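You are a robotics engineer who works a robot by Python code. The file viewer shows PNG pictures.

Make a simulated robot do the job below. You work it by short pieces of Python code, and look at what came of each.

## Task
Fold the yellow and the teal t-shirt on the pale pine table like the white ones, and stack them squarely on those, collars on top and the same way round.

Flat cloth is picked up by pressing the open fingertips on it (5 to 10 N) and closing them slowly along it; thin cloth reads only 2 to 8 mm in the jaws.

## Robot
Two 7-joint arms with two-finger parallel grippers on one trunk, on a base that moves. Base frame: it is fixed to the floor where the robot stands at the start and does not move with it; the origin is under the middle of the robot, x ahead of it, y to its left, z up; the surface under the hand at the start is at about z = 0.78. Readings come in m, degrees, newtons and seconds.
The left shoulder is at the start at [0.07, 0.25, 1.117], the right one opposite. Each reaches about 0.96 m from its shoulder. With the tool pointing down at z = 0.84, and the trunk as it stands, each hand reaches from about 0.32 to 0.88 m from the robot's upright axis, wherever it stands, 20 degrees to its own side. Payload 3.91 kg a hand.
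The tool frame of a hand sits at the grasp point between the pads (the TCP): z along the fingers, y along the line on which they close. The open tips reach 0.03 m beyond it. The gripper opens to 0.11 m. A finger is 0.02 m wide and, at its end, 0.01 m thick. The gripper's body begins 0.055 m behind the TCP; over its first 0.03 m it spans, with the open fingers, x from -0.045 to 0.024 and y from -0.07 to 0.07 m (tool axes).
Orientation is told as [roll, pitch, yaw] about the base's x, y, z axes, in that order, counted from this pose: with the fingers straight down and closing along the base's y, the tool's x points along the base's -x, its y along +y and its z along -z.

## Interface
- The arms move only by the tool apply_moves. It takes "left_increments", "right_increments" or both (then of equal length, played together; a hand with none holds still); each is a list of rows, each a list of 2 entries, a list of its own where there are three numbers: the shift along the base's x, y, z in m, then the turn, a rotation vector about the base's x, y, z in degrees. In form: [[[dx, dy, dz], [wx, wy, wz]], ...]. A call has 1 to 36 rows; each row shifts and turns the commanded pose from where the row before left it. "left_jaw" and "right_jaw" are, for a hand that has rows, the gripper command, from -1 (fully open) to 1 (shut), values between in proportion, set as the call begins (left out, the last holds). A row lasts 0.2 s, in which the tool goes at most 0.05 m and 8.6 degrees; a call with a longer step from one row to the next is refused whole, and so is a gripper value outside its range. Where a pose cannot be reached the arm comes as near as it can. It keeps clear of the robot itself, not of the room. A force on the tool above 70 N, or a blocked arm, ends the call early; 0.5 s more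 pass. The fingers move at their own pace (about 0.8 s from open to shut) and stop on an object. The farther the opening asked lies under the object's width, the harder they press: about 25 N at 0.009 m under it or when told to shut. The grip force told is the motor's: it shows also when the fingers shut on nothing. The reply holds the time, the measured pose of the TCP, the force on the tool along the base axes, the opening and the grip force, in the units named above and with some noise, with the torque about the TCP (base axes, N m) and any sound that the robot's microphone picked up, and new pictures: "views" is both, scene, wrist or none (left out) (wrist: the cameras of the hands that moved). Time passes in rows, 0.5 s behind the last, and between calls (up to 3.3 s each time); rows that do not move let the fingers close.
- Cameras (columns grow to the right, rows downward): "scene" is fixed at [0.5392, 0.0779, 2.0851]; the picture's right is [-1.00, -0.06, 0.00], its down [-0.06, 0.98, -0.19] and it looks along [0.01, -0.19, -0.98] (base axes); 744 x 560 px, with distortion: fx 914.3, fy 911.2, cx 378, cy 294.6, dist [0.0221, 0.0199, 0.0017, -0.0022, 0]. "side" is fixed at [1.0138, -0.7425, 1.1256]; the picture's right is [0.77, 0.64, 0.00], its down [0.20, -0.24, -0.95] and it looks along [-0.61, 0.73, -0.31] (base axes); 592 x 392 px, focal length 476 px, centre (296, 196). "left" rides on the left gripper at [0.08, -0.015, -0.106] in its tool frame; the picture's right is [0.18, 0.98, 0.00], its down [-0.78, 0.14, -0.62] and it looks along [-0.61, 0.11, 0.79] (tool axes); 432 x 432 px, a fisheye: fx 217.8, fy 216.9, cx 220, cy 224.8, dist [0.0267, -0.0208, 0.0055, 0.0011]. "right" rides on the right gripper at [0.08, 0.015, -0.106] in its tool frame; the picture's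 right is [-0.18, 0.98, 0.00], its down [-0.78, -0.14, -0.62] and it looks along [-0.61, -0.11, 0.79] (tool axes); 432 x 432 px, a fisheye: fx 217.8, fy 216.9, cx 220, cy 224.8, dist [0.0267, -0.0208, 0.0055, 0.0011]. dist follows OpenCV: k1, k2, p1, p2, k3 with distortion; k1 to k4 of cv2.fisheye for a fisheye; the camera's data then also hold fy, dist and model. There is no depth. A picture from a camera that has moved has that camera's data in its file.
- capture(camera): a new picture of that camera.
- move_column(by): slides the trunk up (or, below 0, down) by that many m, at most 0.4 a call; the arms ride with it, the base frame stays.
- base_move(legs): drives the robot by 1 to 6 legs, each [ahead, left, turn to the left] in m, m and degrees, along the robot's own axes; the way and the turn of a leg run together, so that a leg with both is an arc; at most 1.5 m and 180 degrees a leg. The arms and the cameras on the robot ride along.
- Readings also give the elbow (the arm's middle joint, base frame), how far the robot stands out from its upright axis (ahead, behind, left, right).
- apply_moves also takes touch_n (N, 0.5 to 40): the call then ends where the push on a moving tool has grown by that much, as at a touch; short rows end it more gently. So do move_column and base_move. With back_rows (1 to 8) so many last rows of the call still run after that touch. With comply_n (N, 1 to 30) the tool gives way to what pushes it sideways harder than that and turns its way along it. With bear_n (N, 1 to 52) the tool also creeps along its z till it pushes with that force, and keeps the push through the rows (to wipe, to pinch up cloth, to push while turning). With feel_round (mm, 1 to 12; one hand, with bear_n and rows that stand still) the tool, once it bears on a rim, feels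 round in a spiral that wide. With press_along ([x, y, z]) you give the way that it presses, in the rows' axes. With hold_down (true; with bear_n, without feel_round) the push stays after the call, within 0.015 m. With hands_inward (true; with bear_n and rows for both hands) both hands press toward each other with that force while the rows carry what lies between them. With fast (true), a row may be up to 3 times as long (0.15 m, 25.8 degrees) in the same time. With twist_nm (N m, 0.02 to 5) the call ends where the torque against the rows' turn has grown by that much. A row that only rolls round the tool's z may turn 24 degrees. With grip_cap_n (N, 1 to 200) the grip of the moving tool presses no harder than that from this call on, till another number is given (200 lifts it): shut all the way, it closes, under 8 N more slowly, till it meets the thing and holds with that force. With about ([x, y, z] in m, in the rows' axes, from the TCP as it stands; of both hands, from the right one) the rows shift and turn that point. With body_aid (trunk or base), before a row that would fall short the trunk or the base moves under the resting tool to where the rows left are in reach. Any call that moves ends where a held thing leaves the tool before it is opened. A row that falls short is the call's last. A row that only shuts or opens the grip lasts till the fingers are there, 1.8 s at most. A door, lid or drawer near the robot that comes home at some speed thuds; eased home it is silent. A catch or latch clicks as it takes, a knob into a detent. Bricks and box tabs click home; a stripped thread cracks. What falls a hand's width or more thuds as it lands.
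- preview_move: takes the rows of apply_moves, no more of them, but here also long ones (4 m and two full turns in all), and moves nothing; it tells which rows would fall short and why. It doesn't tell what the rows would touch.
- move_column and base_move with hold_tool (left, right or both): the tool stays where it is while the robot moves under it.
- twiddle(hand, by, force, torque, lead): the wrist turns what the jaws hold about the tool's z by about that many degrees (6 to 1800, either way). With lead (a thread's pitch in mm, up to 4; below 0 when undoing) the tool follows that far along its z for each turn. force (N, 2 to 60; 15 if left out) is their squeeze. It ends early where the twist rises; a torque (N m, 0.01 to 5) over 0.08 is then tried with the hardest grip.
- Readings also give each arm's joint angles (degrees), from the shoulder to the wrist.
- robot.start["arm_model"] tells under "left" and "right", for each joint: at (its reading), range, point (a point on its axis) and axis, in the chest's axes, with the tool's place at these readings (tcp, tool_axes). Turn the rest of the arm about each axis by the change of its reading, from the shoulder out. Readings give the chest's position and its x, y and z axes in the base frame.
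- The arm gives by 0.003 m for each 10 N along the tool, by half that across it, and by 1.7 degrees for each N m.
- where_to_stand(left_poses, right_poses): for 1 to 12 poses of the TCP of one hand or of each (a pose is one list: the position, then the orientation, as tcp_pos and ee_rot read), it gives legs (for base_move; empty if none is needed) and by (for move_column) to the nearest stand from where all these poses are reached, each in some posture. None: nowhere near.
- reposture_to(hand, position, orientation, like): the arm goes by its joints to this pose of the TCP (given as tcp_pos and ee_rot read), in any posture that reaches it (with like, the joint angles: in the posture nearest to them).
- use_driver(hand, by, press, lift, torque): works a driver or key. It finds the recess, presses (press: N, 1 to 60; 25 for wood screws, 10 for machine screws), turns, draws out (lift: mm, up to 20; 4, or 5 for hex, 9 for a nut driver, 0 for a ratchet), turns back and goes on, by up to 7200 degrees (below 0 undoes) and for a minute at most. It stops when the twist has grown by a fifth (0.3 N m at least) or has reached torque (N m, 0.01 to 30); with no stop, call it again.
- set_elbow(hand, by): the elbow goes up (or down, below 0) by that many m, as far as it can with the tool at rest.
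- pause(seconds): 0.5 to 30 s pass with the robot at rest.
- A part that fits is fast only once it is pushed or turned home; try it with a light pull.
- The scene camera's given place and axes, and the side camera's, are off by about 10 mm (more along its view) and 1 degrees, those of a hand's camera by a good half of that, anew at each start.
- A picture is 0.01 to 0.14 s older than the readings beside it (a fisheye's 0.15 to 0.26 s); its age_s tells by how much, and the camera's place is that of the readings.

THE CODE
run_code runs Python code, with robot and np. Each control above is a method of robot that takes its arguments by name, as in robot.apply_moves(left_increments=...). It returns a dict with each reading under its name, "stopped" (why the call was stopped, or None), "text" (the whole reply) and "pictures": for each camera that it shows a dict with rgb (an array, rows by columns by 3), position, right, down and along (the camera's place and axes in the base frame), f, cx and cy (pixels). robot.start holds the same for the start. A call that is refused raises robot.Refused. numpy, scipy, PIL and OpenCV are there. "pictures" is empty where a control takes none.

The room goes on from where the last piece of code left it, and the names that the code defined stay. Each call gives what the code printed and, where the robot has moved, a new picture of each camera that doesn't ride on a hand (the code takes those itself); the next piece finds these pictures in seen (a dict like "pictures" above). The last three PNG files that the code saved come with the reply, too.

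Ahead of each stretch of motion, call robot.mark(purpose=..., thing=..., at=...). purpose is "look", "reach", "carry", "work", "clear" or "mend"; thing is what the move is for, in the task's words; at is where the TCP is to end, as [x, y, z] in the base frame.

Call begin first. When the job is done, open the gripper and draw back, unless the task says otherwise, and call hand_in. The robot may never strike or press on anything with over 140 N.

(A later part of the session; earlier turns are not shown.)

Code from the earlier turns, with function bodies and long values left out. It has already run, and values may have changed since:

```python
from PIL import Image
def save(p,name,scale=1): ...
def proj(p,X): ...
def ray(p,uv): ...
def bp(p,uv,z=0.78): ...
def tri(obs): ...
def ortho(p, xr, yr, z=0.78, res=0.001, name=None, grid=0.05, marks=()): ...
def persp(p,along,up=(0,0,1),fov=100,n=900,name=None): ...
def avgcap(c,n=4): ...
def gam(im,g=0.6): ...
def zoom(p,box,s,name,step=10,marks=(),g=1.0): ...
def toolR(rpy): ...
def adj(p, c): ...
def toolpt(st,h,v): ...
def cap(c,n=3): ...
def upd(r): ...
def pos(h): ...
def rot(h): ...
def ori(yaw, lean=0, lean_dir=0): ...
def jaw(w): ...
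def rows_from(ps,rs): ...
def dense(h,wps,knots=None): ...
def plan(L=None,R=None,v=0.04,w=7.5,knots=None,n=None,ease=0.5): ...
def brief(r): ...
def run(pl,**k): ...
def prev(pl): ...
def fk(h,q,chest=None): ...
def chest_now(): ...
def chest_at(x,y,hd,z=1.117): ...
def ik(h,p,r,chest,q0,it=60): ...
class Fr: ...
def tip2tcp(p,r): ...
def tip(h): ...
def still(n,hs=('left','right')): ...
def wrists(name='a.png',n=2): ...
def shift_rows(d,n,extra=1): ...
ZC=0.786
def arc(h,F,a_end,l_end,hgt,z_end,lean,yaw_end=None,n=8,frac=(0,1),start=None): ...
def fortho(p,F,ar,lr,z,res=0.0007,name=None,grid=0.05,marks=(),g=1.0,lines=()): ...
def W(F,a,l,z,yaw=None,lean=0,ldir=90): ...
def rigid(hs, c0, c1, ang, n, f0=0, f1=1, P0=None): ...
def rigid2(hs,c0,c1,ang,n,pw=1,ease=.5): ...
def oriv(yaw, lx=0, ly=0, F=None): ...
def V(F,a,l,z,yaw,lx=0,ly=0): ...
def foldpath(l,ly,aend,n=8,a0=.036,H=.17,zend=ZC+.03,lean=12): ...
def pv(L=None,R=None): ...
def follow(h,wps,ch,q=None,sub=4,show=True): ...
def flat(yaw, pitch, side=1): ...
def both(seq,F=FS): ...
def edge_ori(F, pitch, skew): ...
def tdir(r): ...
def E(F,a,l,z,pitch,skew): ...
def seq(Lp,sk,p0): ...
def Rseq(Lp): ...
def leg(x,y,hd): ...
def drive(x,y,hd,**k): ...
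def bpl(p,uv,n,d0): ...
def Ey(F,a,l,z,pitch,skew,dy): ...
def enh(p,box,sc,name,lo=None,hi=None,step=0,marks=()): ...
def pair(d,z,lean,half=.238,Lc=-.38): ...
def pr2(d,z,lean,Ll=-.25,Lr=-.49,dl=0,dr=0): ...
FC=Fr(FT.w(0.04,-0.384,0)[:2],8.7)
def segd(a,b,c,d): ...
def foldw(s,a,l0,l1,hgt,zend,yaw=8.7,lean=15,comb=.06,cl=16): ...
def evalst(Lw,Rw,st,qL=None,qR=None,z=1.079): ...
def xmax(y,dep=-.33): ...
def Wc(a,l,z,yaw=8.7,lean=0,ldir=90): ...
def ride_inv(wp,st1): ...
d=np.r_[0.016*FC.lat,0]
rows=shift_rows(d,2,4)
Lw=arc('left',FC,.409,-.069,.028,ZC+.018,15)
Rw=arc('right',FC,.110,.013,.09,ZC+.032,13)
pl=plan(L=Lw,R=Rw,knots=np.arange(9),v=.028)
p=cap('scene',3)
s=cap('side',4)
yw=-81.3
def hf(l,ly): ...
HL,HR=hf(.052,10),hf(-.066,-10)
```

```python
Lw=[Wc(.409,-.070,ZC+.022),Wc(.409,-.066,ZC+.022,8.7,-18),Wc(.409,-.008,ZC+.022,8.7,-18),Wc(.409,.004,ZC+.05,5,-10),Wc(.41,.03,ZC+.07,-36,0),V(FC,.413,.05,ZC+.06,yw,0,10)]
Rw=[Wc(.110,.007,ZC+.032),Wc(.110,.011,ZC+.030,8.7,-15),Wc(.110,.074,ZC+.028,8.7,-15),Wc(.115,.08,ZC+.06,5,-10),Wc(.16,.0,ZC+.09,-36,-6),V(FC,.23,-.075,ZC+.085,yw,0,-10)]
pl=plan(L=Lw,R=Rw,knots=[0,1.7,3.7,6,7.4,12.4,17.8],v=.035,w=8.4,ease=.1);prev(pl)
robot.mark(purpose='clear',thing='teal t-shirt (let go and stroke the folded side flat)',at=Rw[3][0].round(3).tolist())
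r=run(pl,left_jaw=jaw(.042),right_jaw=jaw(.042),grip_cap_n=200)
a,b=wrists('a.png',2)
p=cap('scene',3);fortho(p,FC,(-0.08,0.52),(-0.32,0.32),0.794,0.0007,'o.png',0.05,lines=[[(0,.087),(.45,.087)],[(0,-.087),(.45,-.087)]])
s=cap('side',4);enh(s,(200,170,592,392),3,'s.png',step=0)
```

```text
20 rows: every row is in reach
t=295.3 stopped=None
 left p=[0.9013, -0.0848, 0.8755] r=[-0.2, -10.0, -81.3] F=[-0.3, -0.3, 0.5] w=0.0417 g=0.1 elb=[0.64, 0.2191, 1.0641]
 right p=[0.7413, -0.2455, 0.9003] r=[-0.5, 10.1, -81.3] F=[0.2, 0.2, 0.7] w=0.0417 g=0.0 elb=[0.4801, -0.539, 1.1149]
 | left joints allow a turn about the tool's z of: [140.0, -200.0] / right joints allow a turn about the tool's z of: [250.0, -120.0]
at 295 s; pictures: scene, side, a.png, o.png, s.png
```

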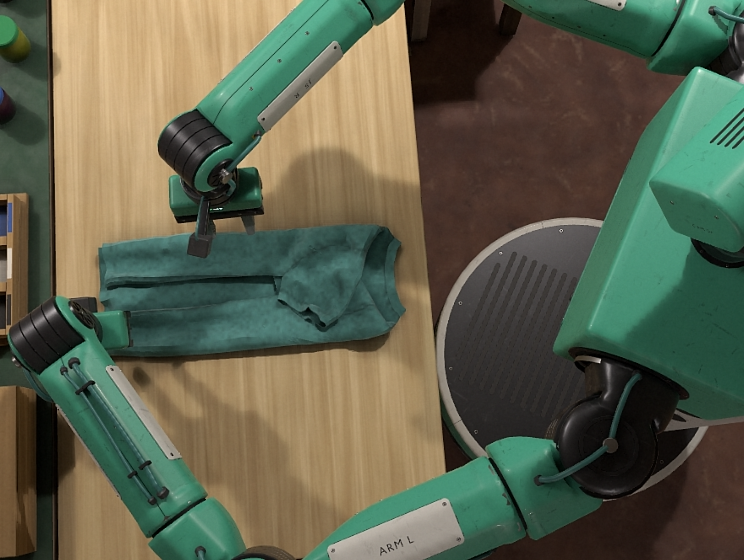

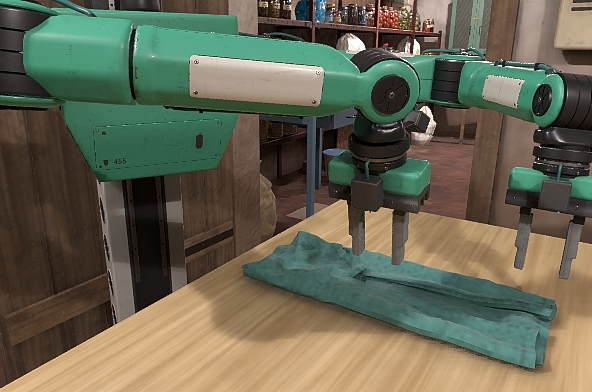

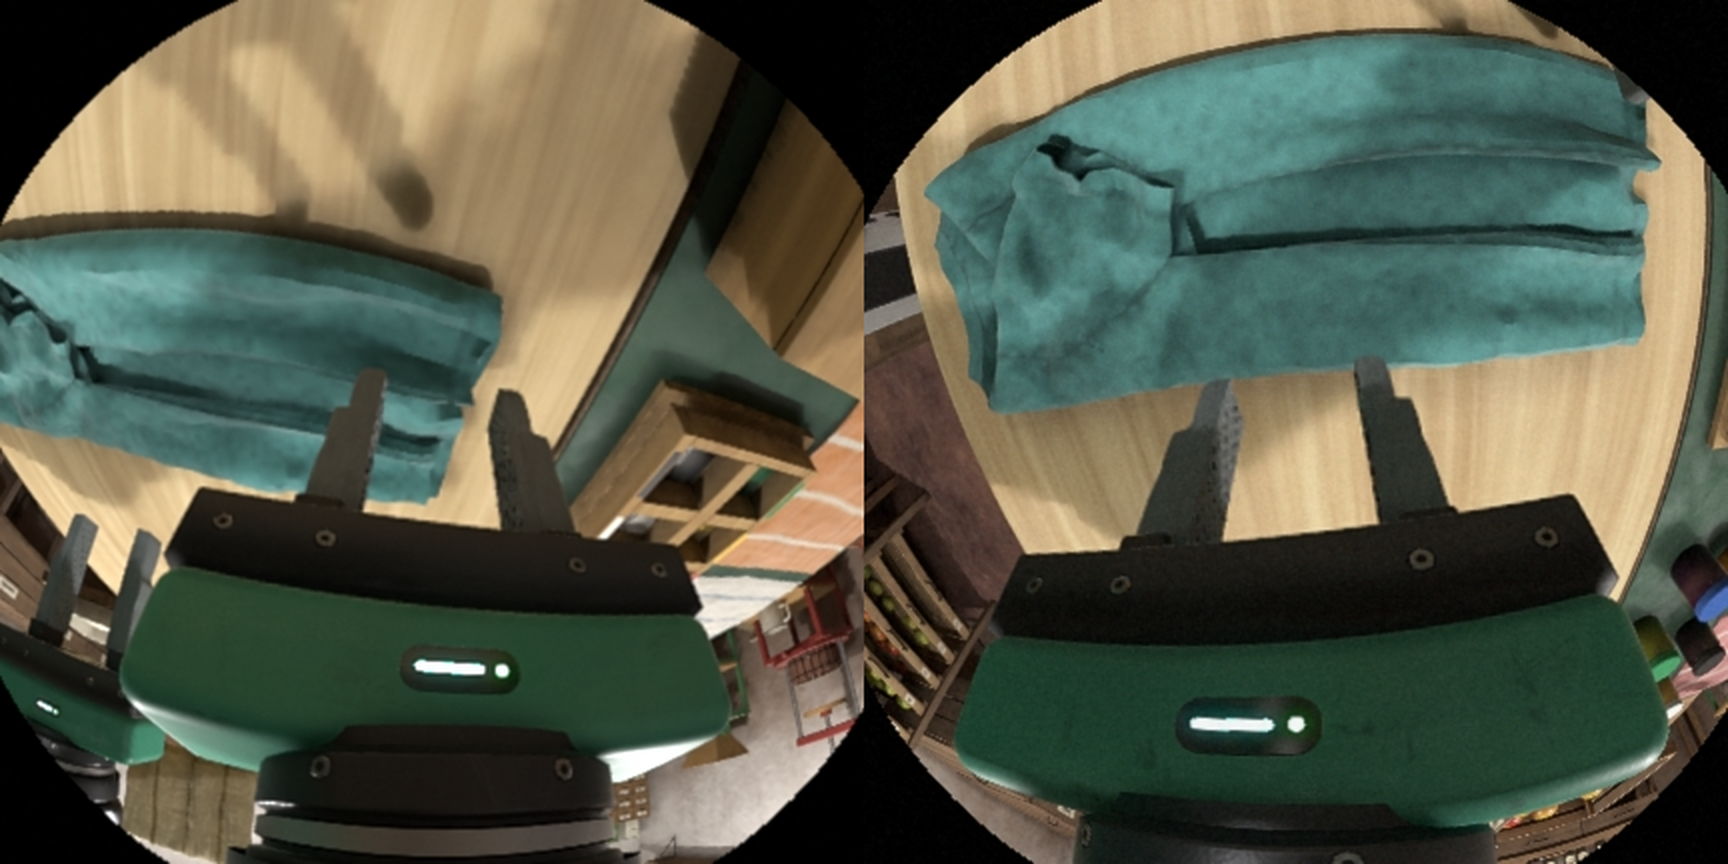

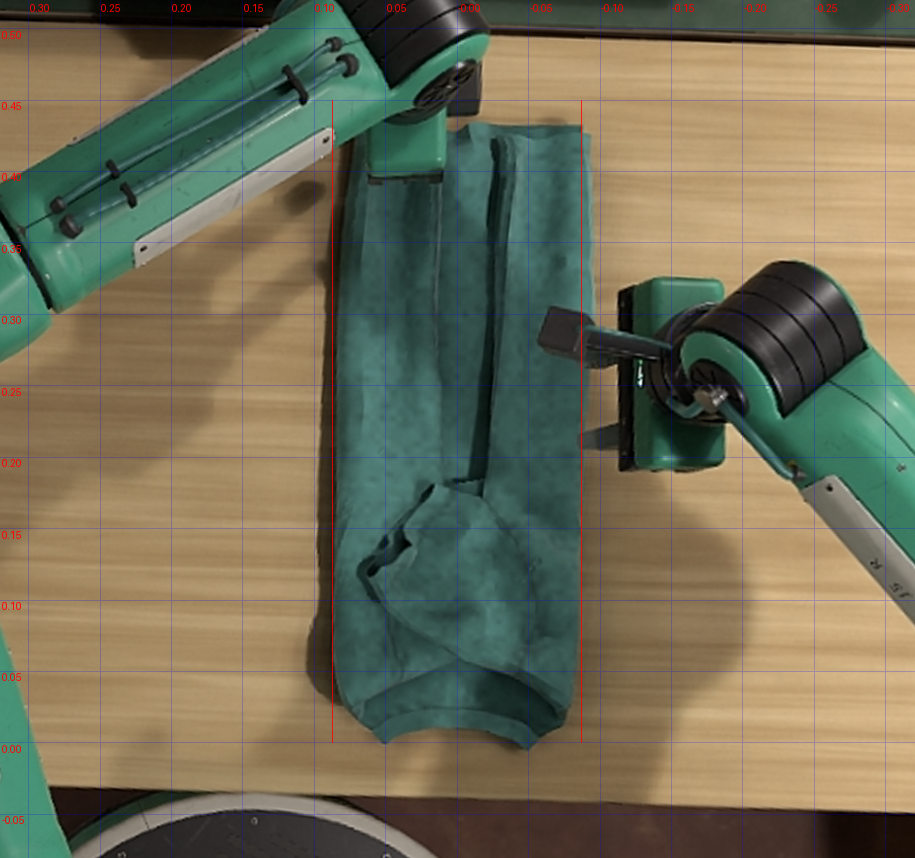

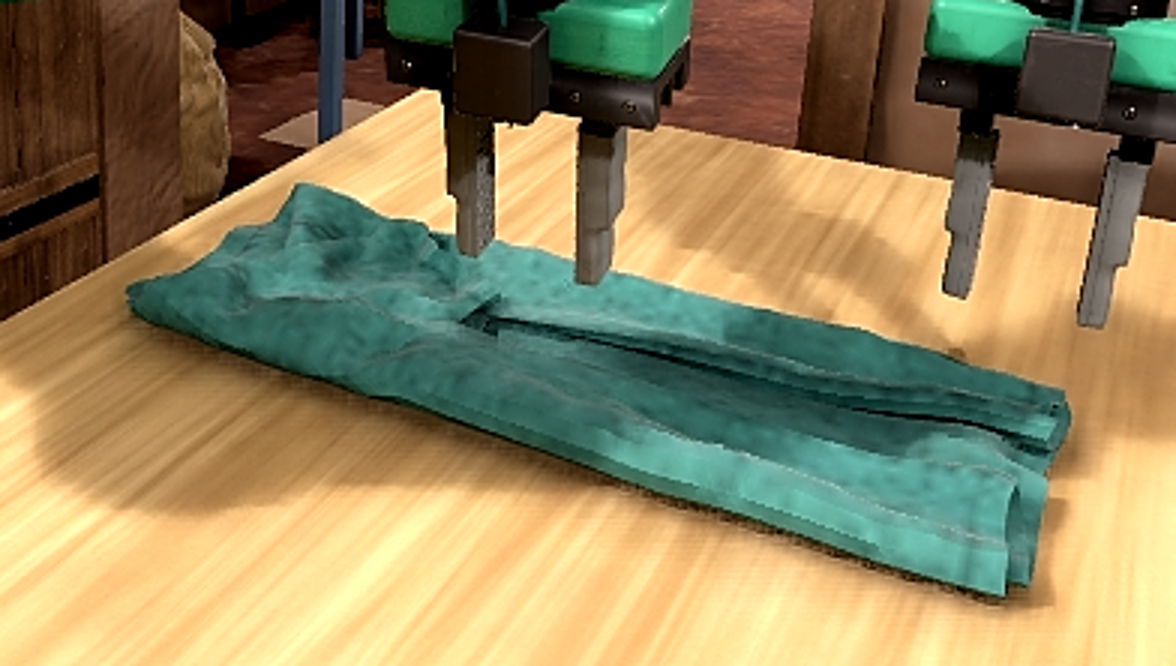

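```python
robot.mark(purpose='reach',thing='teal t-shirt (both hem corners)',at=V(FC,.412,-.07,ZC,yw,0,-12)[0].round(3).tolist())
r=drive(0.124,-0.168,3.5,hold_tool='both')
Lw=[V(FC,.414,.049,ZC+.052,yw,-1,11),V(FC,.415,.049,ZC+.045,yw,-2,12)]
Rw=[V(FC,.34,-.074,ZC+.075,yw,-1,-11),V(FC,.41,-.071,ZC+.045,yw,-2,-12)]
pl=plan(L=Lw,R=Rw,knots=[0,3,5.3],v=.04,ease=.6);prev(pl)
r=run(pl)
a,b=wrists('a.png',3)
I1=fortho(a,FC,(0.33,0.47),(-0.12,0.11),0.794,0.0003,None,0.02,g=.8,marks=[FC.f(tip('left')),FC.f(tip('right'))])
I2=fortho(b,FC,(0.33,0.47),(-0.12,0.11),0.794,0.0003,None,0.02,g=.8,marks=[FC.f(tip('left')),FC.f(tip('right'))])
Image.fromarray(np.vstack([np.asarray(I1),np.asarray(I2)])).save('c.png')
p=cap('scene',3);fortho(p,FC,(-0.08,0.52),(-0.32,0.32),0.794,0.0007,'o.png',0.05,lines=[[(0,.087),(.45,.087)],[(0,-.087),(.45,-.087)]])
```

```text
t=299.3 stopped=None
 left p=[0.9014, -0.0844, 0.876] r=[-0.3, -9.9, -81.1] F=[-0.1, -0.3, 0.4] w=0.0417 g=0.1 elb=[0.5731, 0.137, 1.065]
 right p=[0.7402, -0.2454, 0.9007] r=[-0.3, 9.9, -81.1] F=[0.0, 0.4, 0.3] w=0.0417 g=0.1 elb=[0.56, -0.598, 1.1281]
[0.1244, -0.1678, 3.5] [0.1274, -0.1689, 1.0806]
7 rows: every row is in reach
t=301.9 stopped=None
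 left p=[0.9014, -0.0823, 0.8599] r=[1.9, -12.0, -81.5] F=[-0.1, -0.3, 0.2] w=0.0417 g=0.1 elb=[0.57, 0.153, 1.053]
 right p=[0.9169, -0.2145, 0.8602] r=[2.1, 11.7, -81.0] F=[-0.1, 0.1, 0.3] w=0.0417 g=0.1 elb=[0.6052, -0.462, 1.08]
 | left joints allow a turn about the tool's z of: [120.0, -220.0] / right joints allow a turn about the tool's z of: [240.0, -100.0]
at 302 s; pictures: scene, side, a.png, c.png, o.png
```

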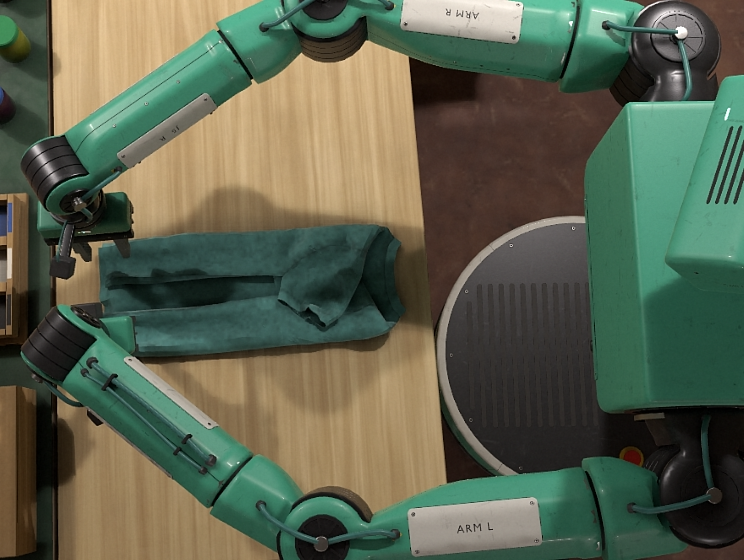

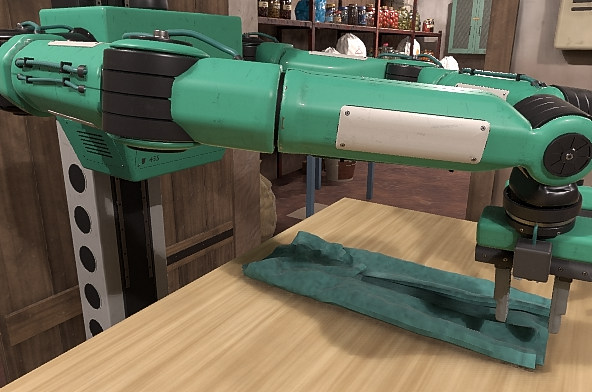

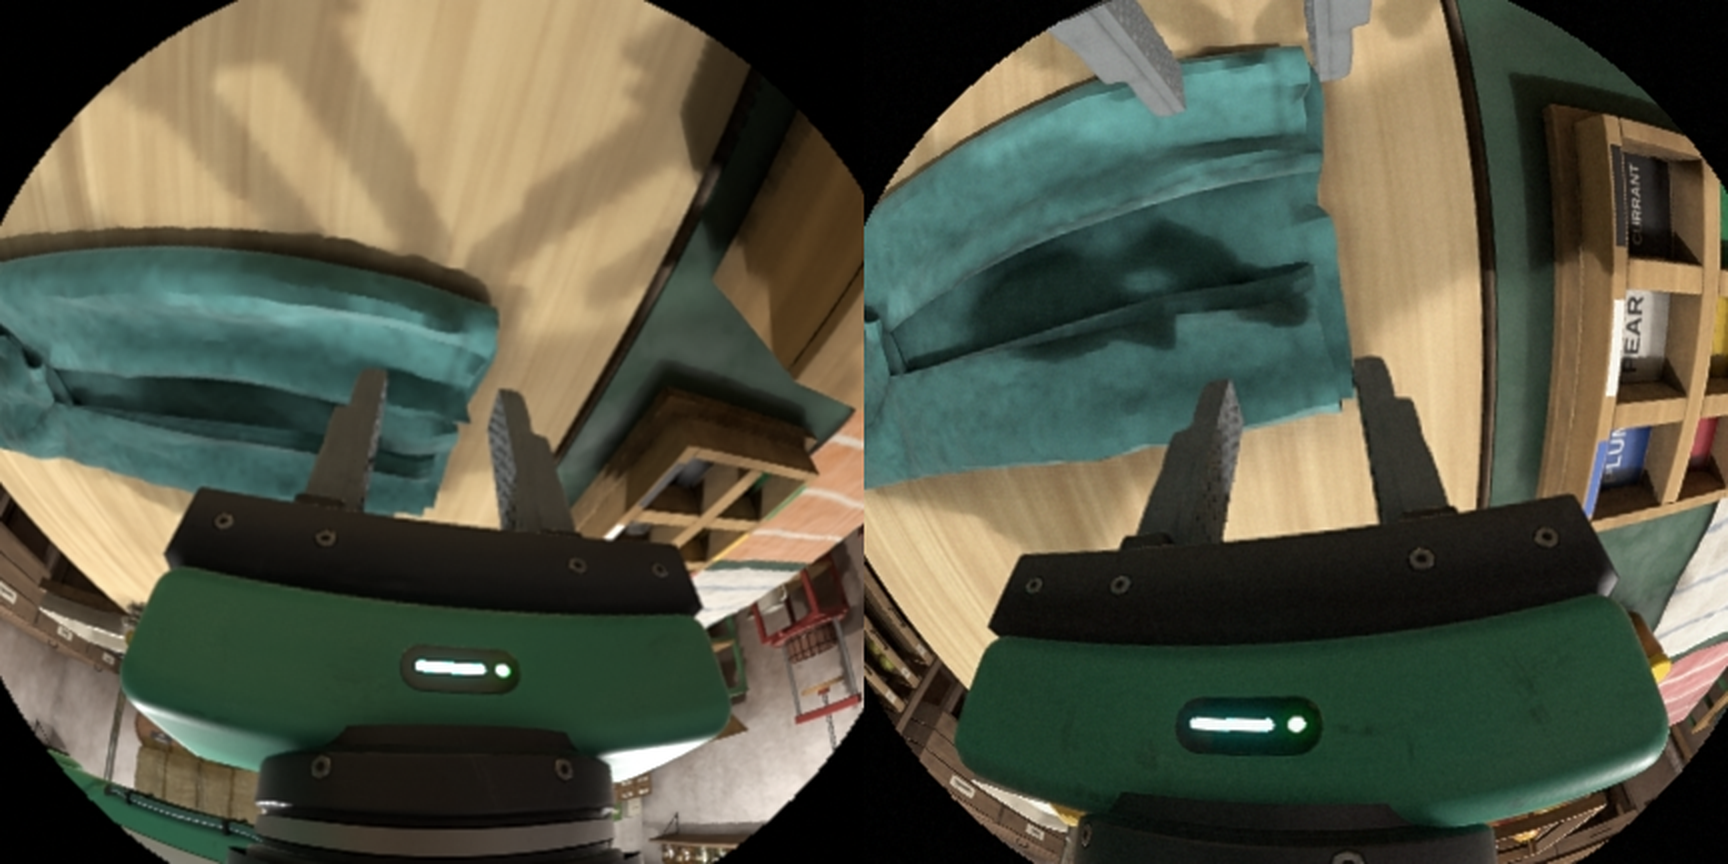

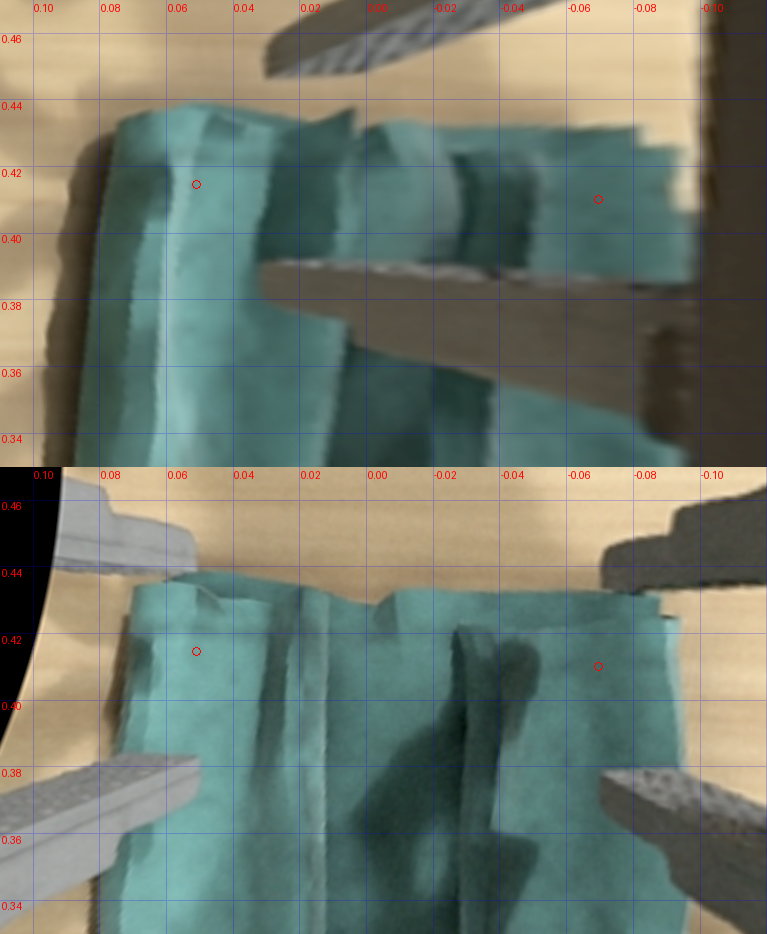

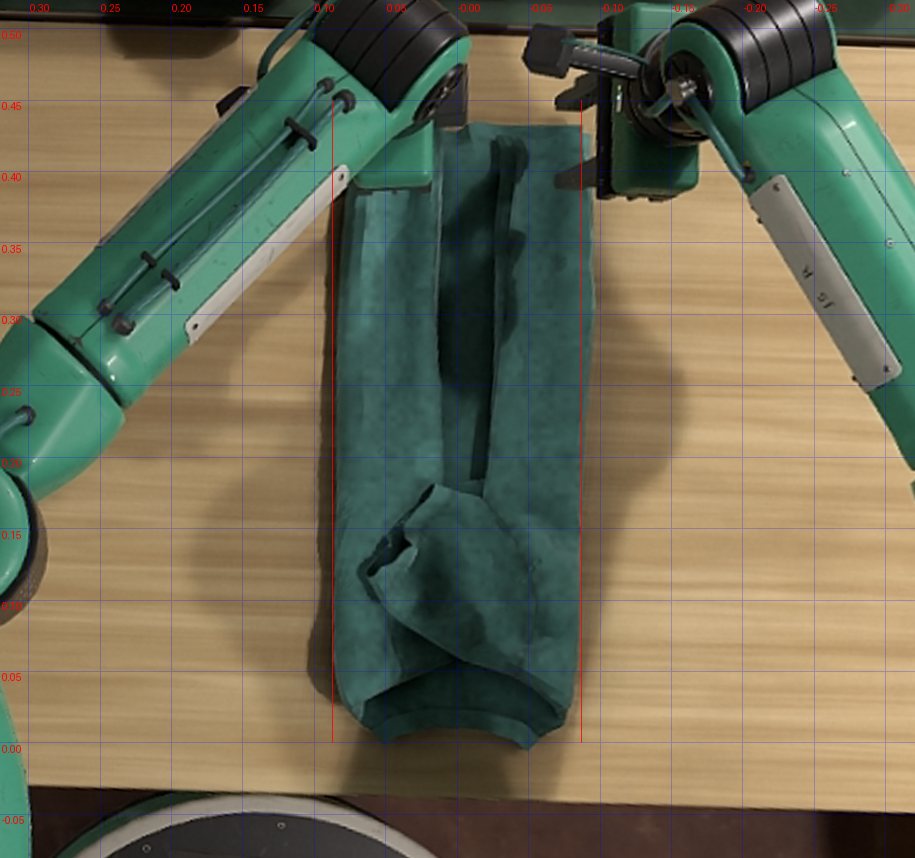

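```python
Lw=[V(FC,.416,.048,ZC+.009,yw,-2,12)];Rw=[V(FC,.409,-.070,ZC+.009,yw,-2,-12)]
r=run(plan(L=Lw,R=Rw,v=.016,ease=.8),left_jaw=jaw(.045),right_jaw=jaw(.045))
r=run(still(6),bear_n=7)
a0,b0=wrists('c.png',2)
d=np.r_[-0.016*FC.ax,0]
rows=shift_rows(d,2,4)
robot.mark(purpose='work',thing='teal t-shirt (pinch the hem)',at=(pos('right')+d).round(3).tolist())
r=run({'left_increments':rows,'right_increments':rows},bear_n=7,left_jaw=1,right_jaw=1,grip_cap_n=25)
a,b=wrists('a.png',2)
print(FC.f(tip('left')),FC.f(tip('right')),tip('left')[2],tip('right')[2])
p=cap('scene',3);fortho(p,FC,(-0.08,0.52),(-0.32,0.32),0.794,0.0007,'o.png',0.05,lines=[[(0,.087),(.45,.087)],[(0,-.087),(.45,-.087)]])
```

```text
t=303.3 stopped=None
 left p=[0.9036, -0.0855, 0.8241] r=[2.3, -12.0, -81.6] F=[-0.4, 0.0, 0.9] w=0.0449 g=0.1 elb=[0.569, 0.1451, 1.0341]
 right p=[0.9156, -0.2146, 0.8245] r=[2.0, 12.3, -81.0] F=[-0.4, 0.3, 0.9] w=0.0449 g=0.1 elb=[0.605, -0.4612, 1.0599]
 | left joints allow a turn about the tool's z of: [120.0, -220.0] / right joints allow a turn about the tool's z of: [240.0, -100.0]
t=304.8 stopped=None
 left p=[0.9035, -0.0867, 0.8196] r=[2.1, -11.9, -81.5] F=[0.5, 1.8, 8.4] w=0.0445 g=0.0 elb=[0.57, 0.141, 1.031]
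 right p=[0.9161, -0.2132, 0.8194] r=[1.8, 12.2, -81.0] F=[-0.1, -1.1, 7.2] w=0.0449 g=0.1 elb=[0.605, -0.455, 1.0559]
 | left joints allow a turn about the tool's z of: [120.0, -220.0] / right joints allow a turn about the tool's z of: [240.0, -100.0]
t=306.1 stopped=None
 left p=[0.8876, -0.0902, 0.8198] r=[2.4, -12.1, -81.7] F=[-0.5, -0.7, 8.4] w=0.0066 g=19.4 elb=[0.5659, 0.1591, 1.028]
 right p=[0.9001, -0.2148, 0.8197] r=[2.4, 12.1, -81.0] F=[1.2, 0.1, 6.8] w=0.0062 g=11.6 elb=[0.602, -0.4771, 1.06]
 | left joints allow a turn about the tool's z of: [120.0, -210.0] / right joints allow a turn about the tool's z of: [240.0, -110.0]
[0.4000253  0.04534025] [ 0.39354536 -0.06713566] 0.7904922333579956 0.7903922333579956
at 306 s; pictures: scene, side, c.png, a.png, o.png
```

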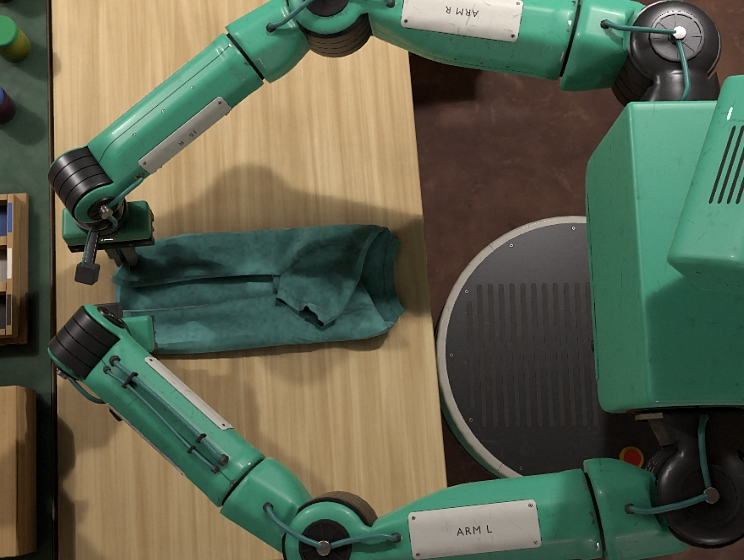

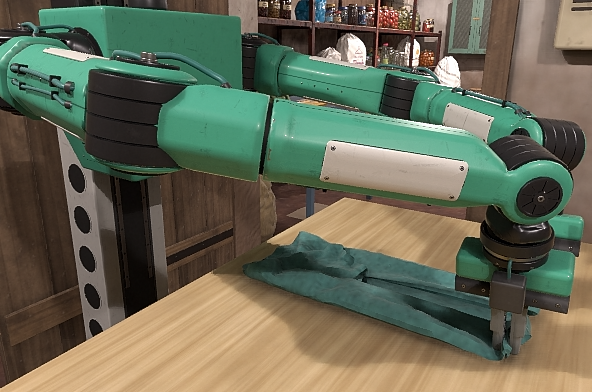

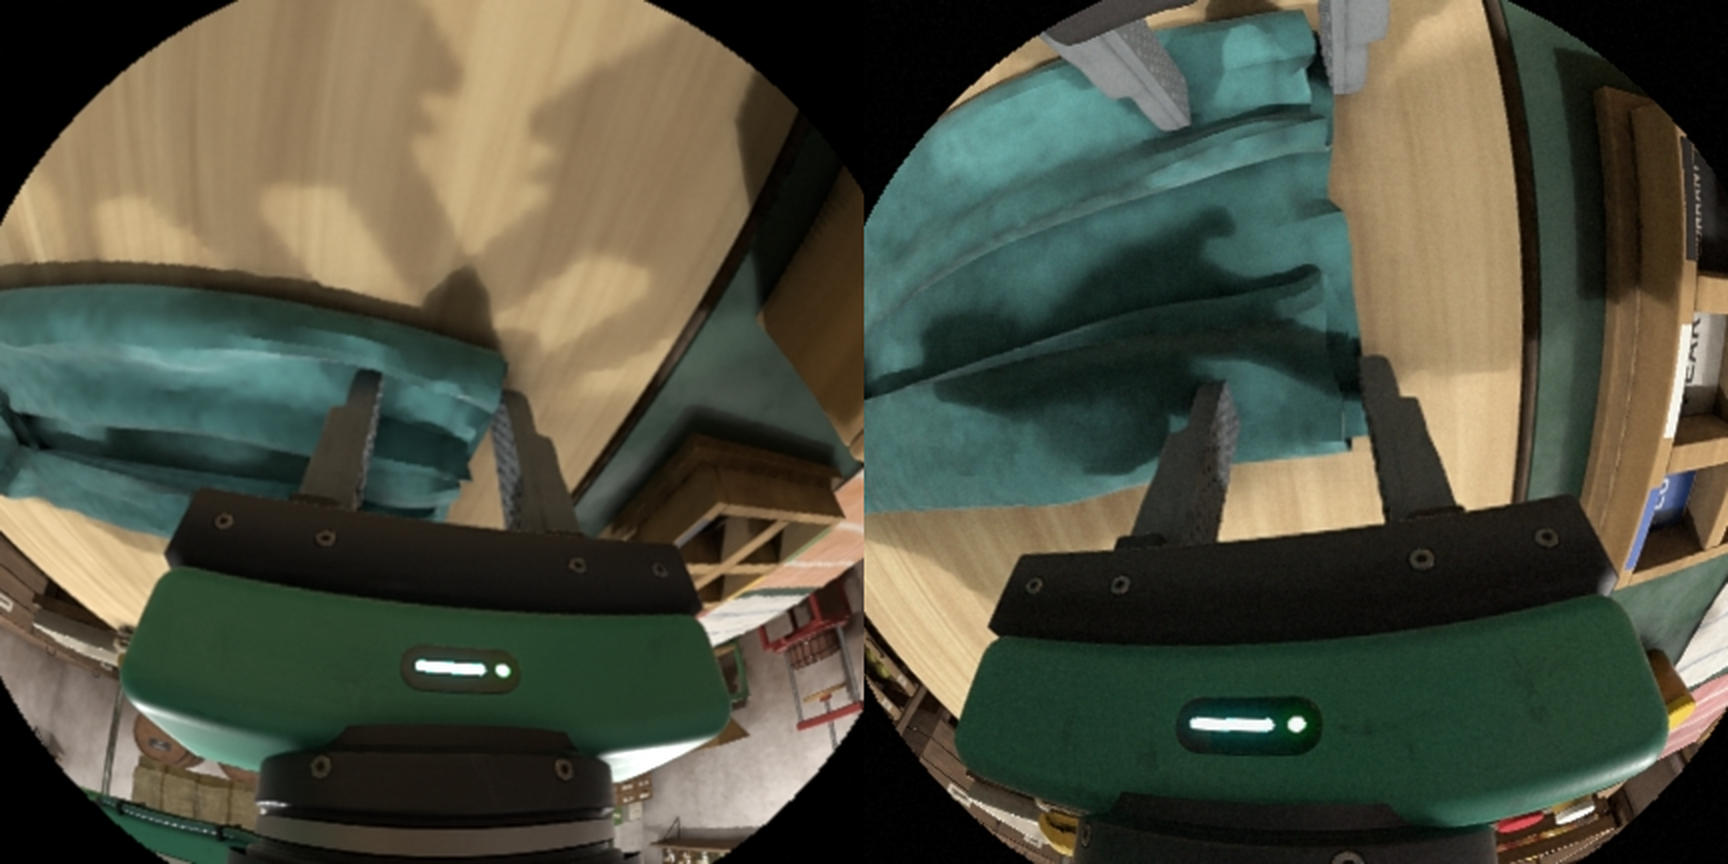

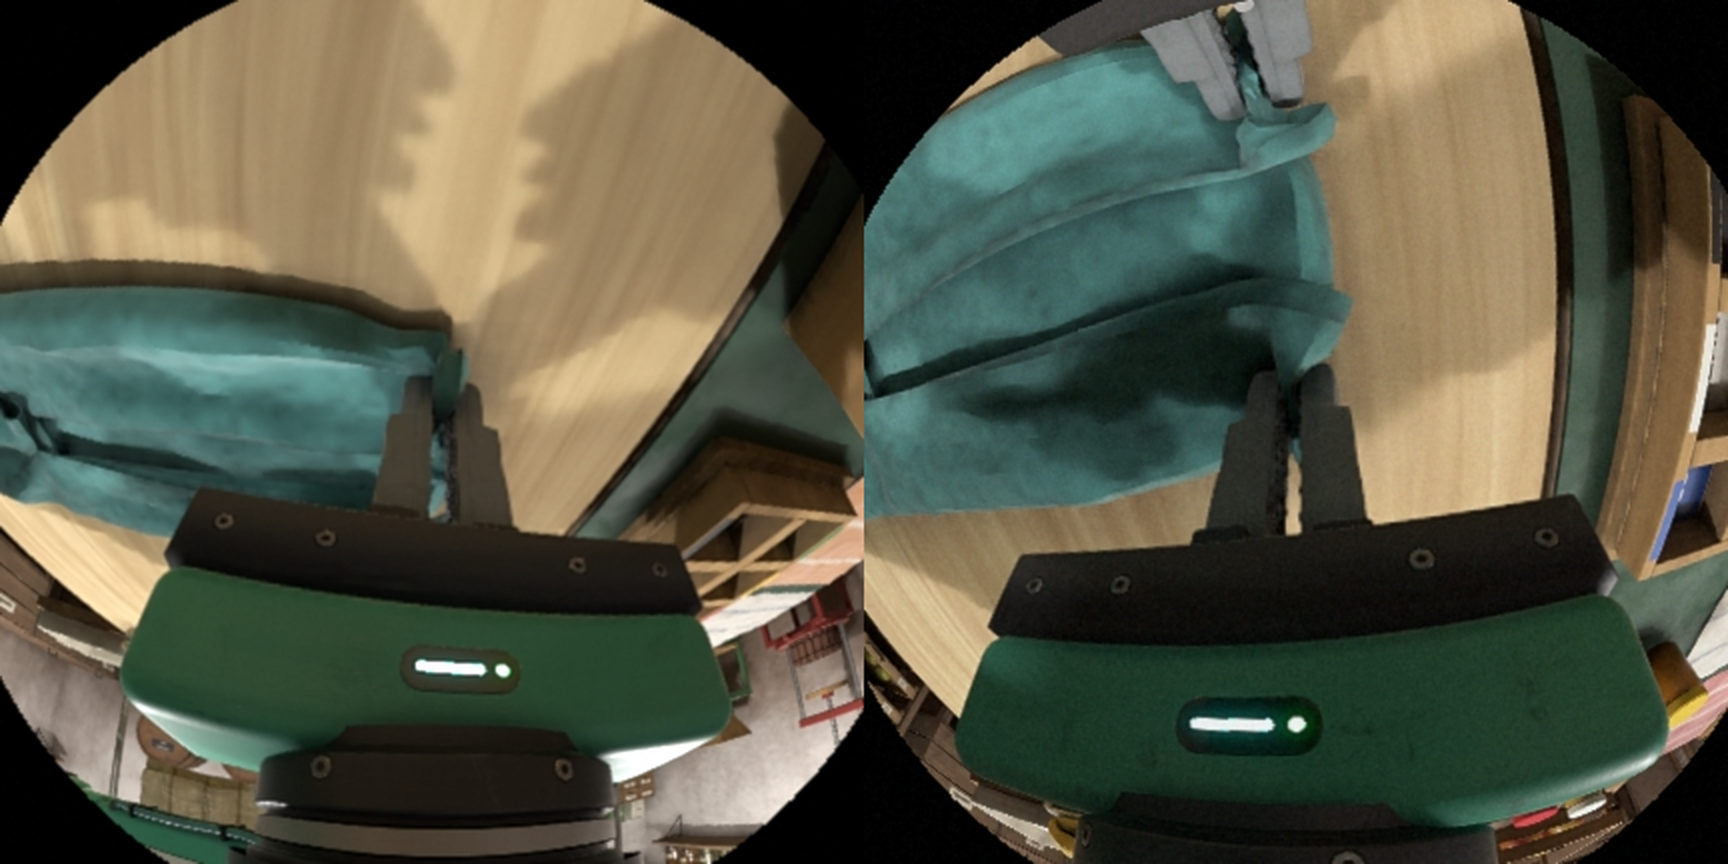

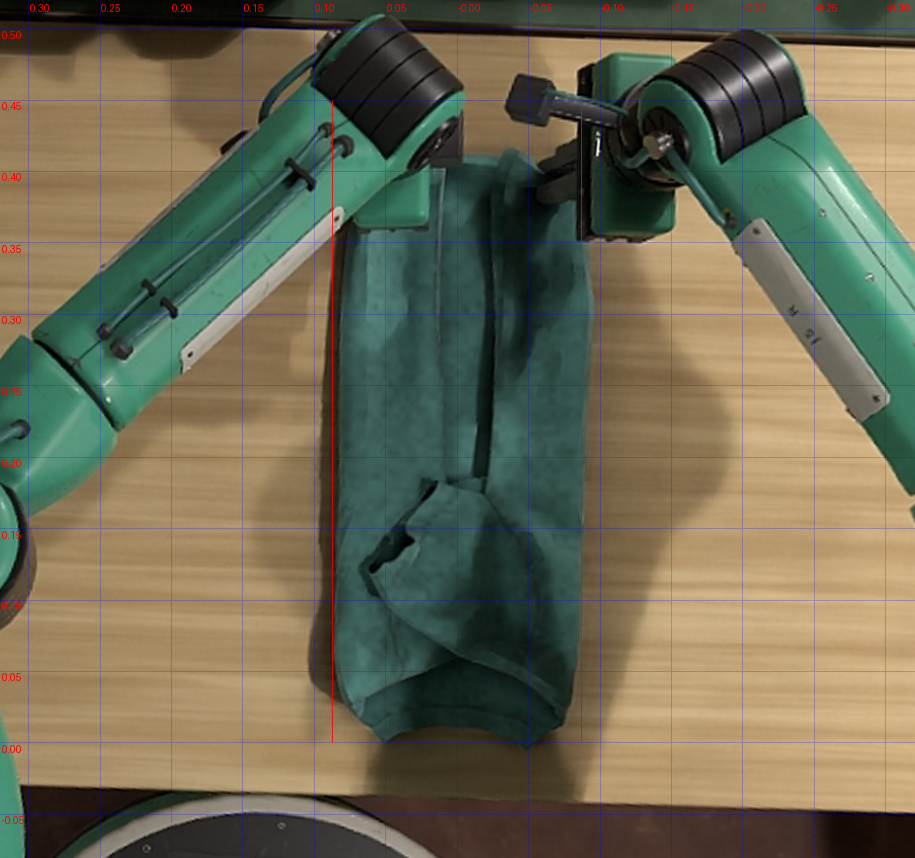

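```python
tl=FC.f(tip('left'));tr=FC.f(tip('right'))
def both(seq):
    L=[];R=[]
    for a_,z,lx,f in seq:
        L.append(V(FC,a_+(.003)*(1-f*.5),tl[1]+(lt-tl[1])*f,z,yw,lx,12));R.append(V(FC,a_-.003*(1-f*.5),tr[1]+(rt-tr[1])*f,z,yw,lx,-12))
    return L,R
lt,rt=.058,-.058
Lw,Rw=both([(.392,ZC+.042,-2,.1),(.368,ZC+.10,-1,.25),(.328,ZC+.15,0,.4),(.272,ZC+.176,0,.55),(.215,ZC+.176,1,.7)])
pl=plan(L=Lw,R=Rw,v=.03,ease=.6);prev(pl)
robot.mark(purpose='work',thing='teal t-shirt (fold the hem up to the collar)',at=V(FC,.06,lt,ZC+.036,yw,4,12)[0].round(3).tolist())
r=run(pl)
a,b=wrists('a.png',2)
p=cap('scene',3);fortho(p,FC,(-0.08,0.52),(-0.32,0.32),0.79,0.0007,'o.png',0.05,lines=[[(0,.087),(.45,.087)],[(0,-.087),(.45,-.087)]])
s=cap('side',4);enh(s,(200,100,592,392),3,'s.png',step=0)
```

```text
13 rows: every row is in reach
t=309.3 stopped=None
 left p=[0.7074, -0.1087, 0.988] r=[-1.2, -11.9, -80.8] F=[0.0, -0.4, 0.2] w=0.0062 g=19.1 elb=[0.5379, 0.256, 1.105]
 right p=[0.7225, -0.2358, 0.988] r=[-1.6, 12.4, -81.5] F=[0.0, 0.2, 0.6] w=0.0062 g=10.5 elb=[0.554, -0.6008, 1.1539]
 | left joints allow a turn about the tool's z of: [150.0, -190.0] / right joints allow a turn about the tool's z of: [230.0, -140.0]
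at 309 s; pictures: scene, side, a.png, o.png, s.png
```

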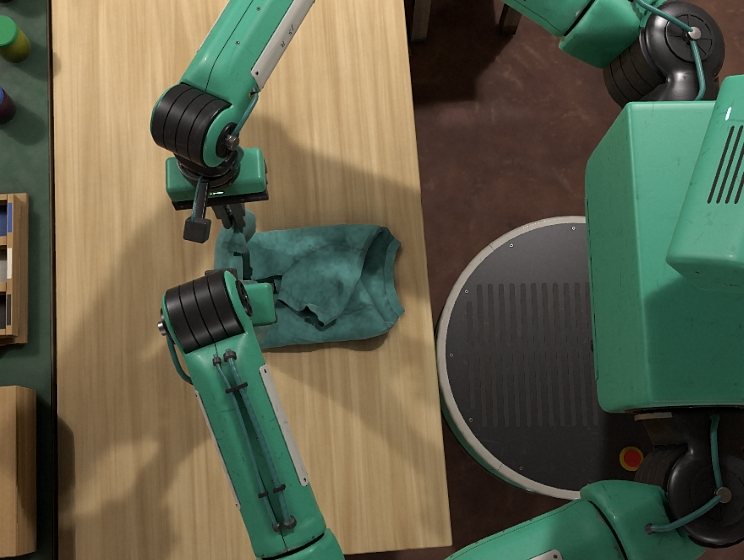

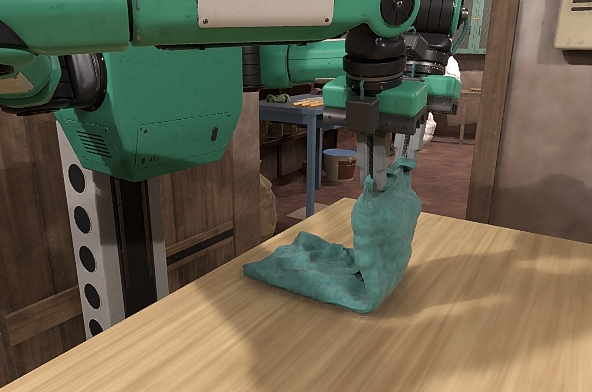

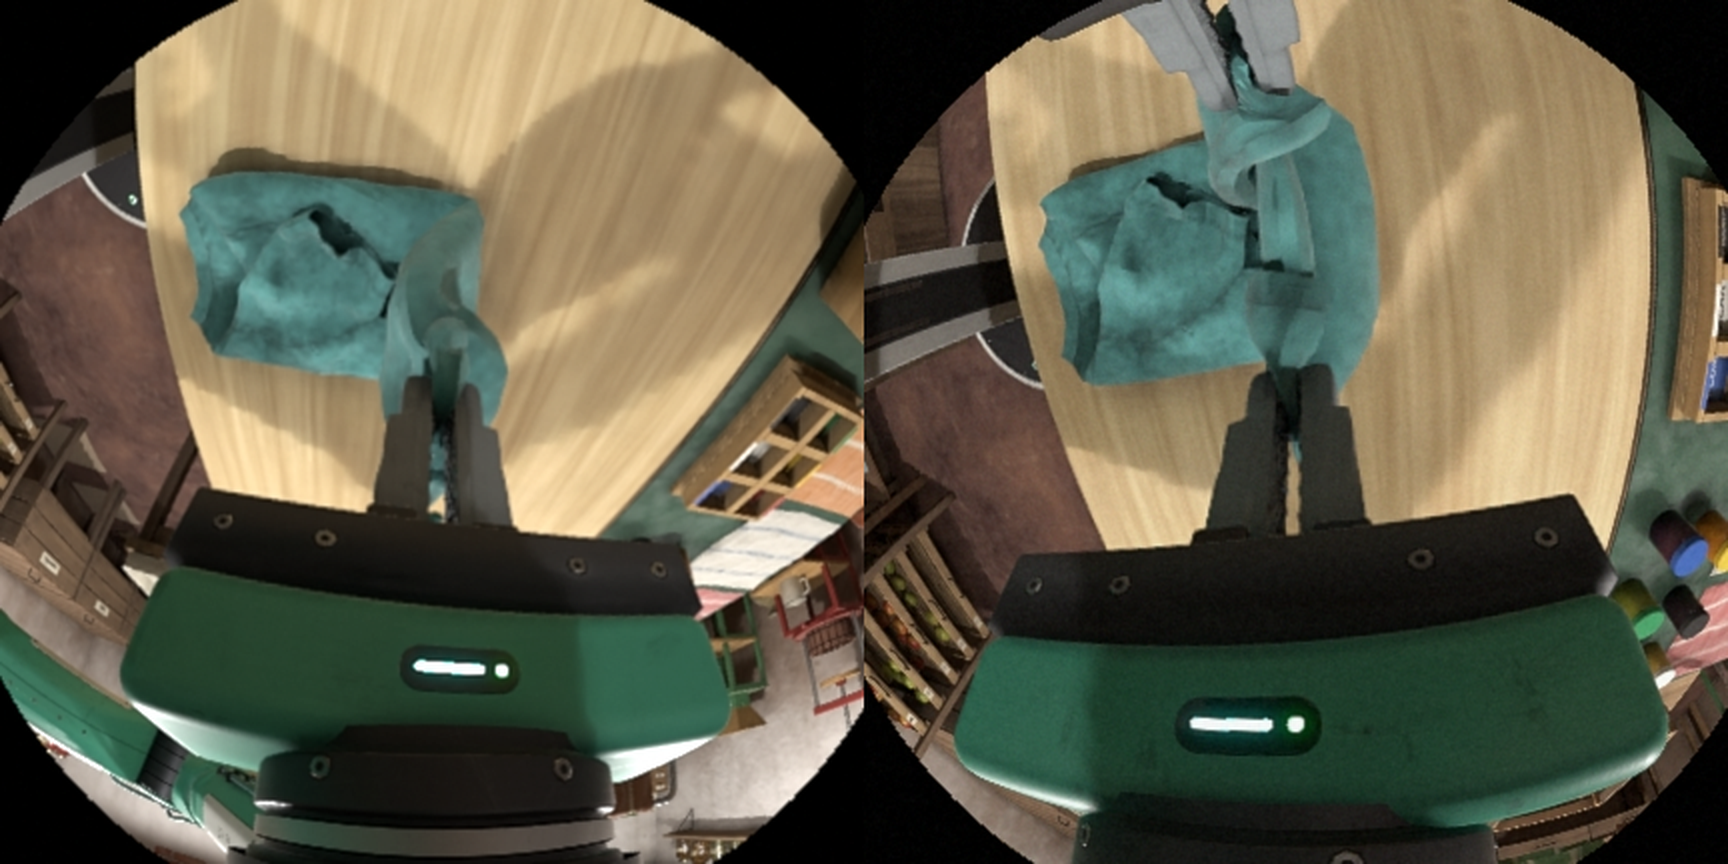

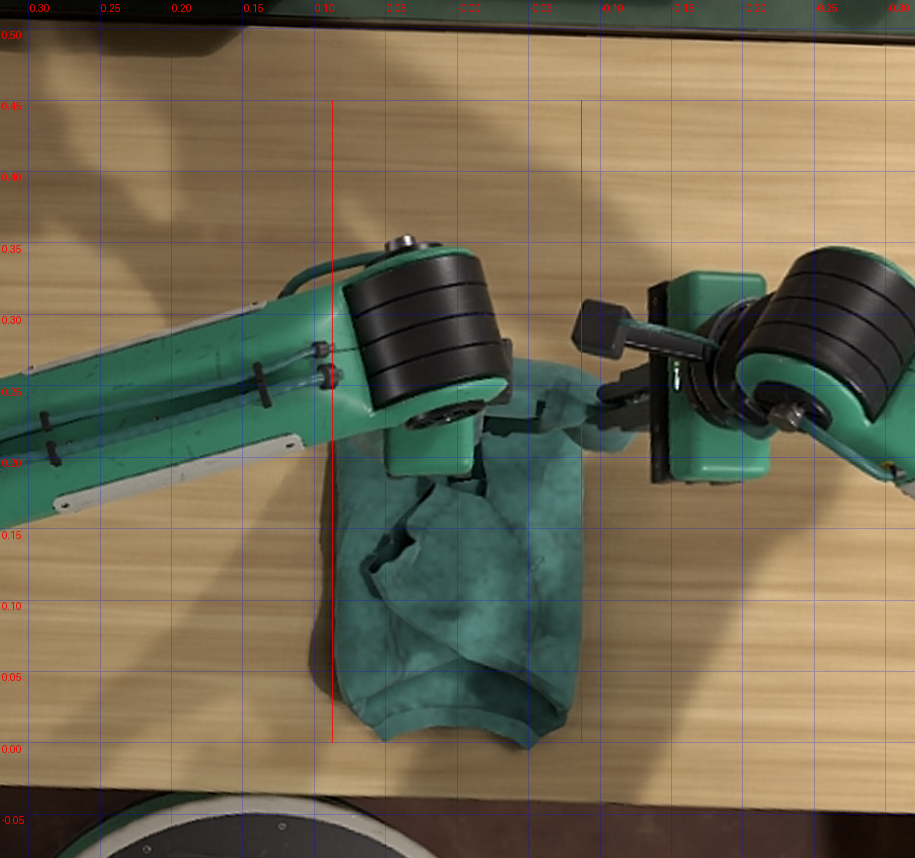

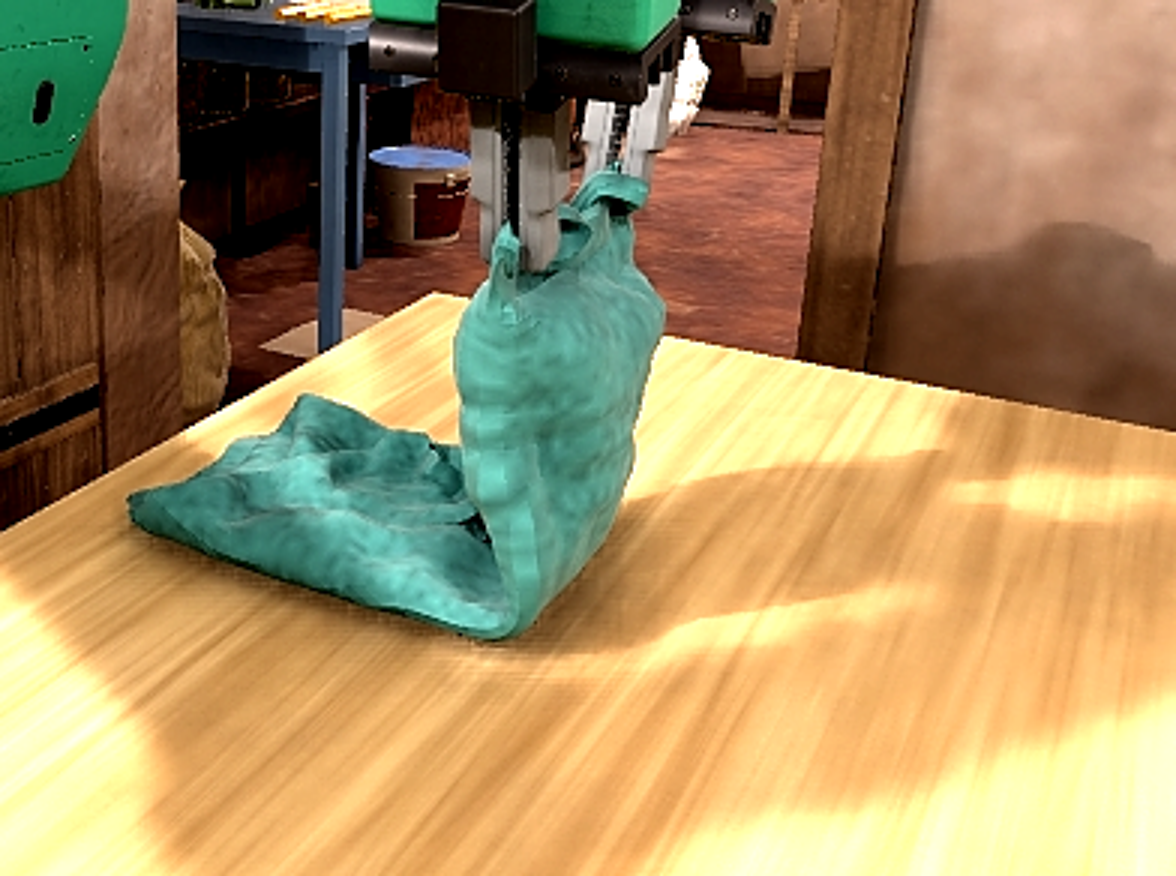

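```python
Lw,Rw=both([(.165,ZC+.162,2,.8),(.115,ZC+.125,3,.9),(.078,ZC+.078,4,1),(.058,ZC+.038,4,1)])
pl=plan(L=Lw,R=Rw,v=.03,ease=.6);prev(pl)
r=run(pl)
a,b=wrists('a.png',2)
p=cap('scene',3);fortho(p,FC,(-0.08,0.35),(-0.2,0.2),0.80,0.0005,'o.png',0.05,lines=[[(0,.087),(.22,.087),(.22,-.087),(0,-.087)]])
s=cap('side',4);enh(s,(200,150,450,340),4,'s.png',step=0)
```

```text
10 rows: every row is in reach
t=312.4 stopped=None
 left p=[0.5524, -0.1287, 0.8526] r=[-3.9, -11.9, -81.3] F=[0.2, -0.3, 0.5] w=0.0062 g=19.3 elb=[0.5219, 0.281, 1.031]
 right p=[0.5687, -0.2566, 0.853] r=[-4.1, 11.8, -82.1] F=[-0.1, 0.2, 0.5] w=0.0062 g=10.6 elb=[0.527, -0.6541, 1.1]
 | left joints allow a turn about the tool's z of: [170.0, -170.0] / right joints allow a turn about the tool's z of: [190.0, -150.0]
at 312 s; pictures: scene, side, a.png, o.png, s.png
```

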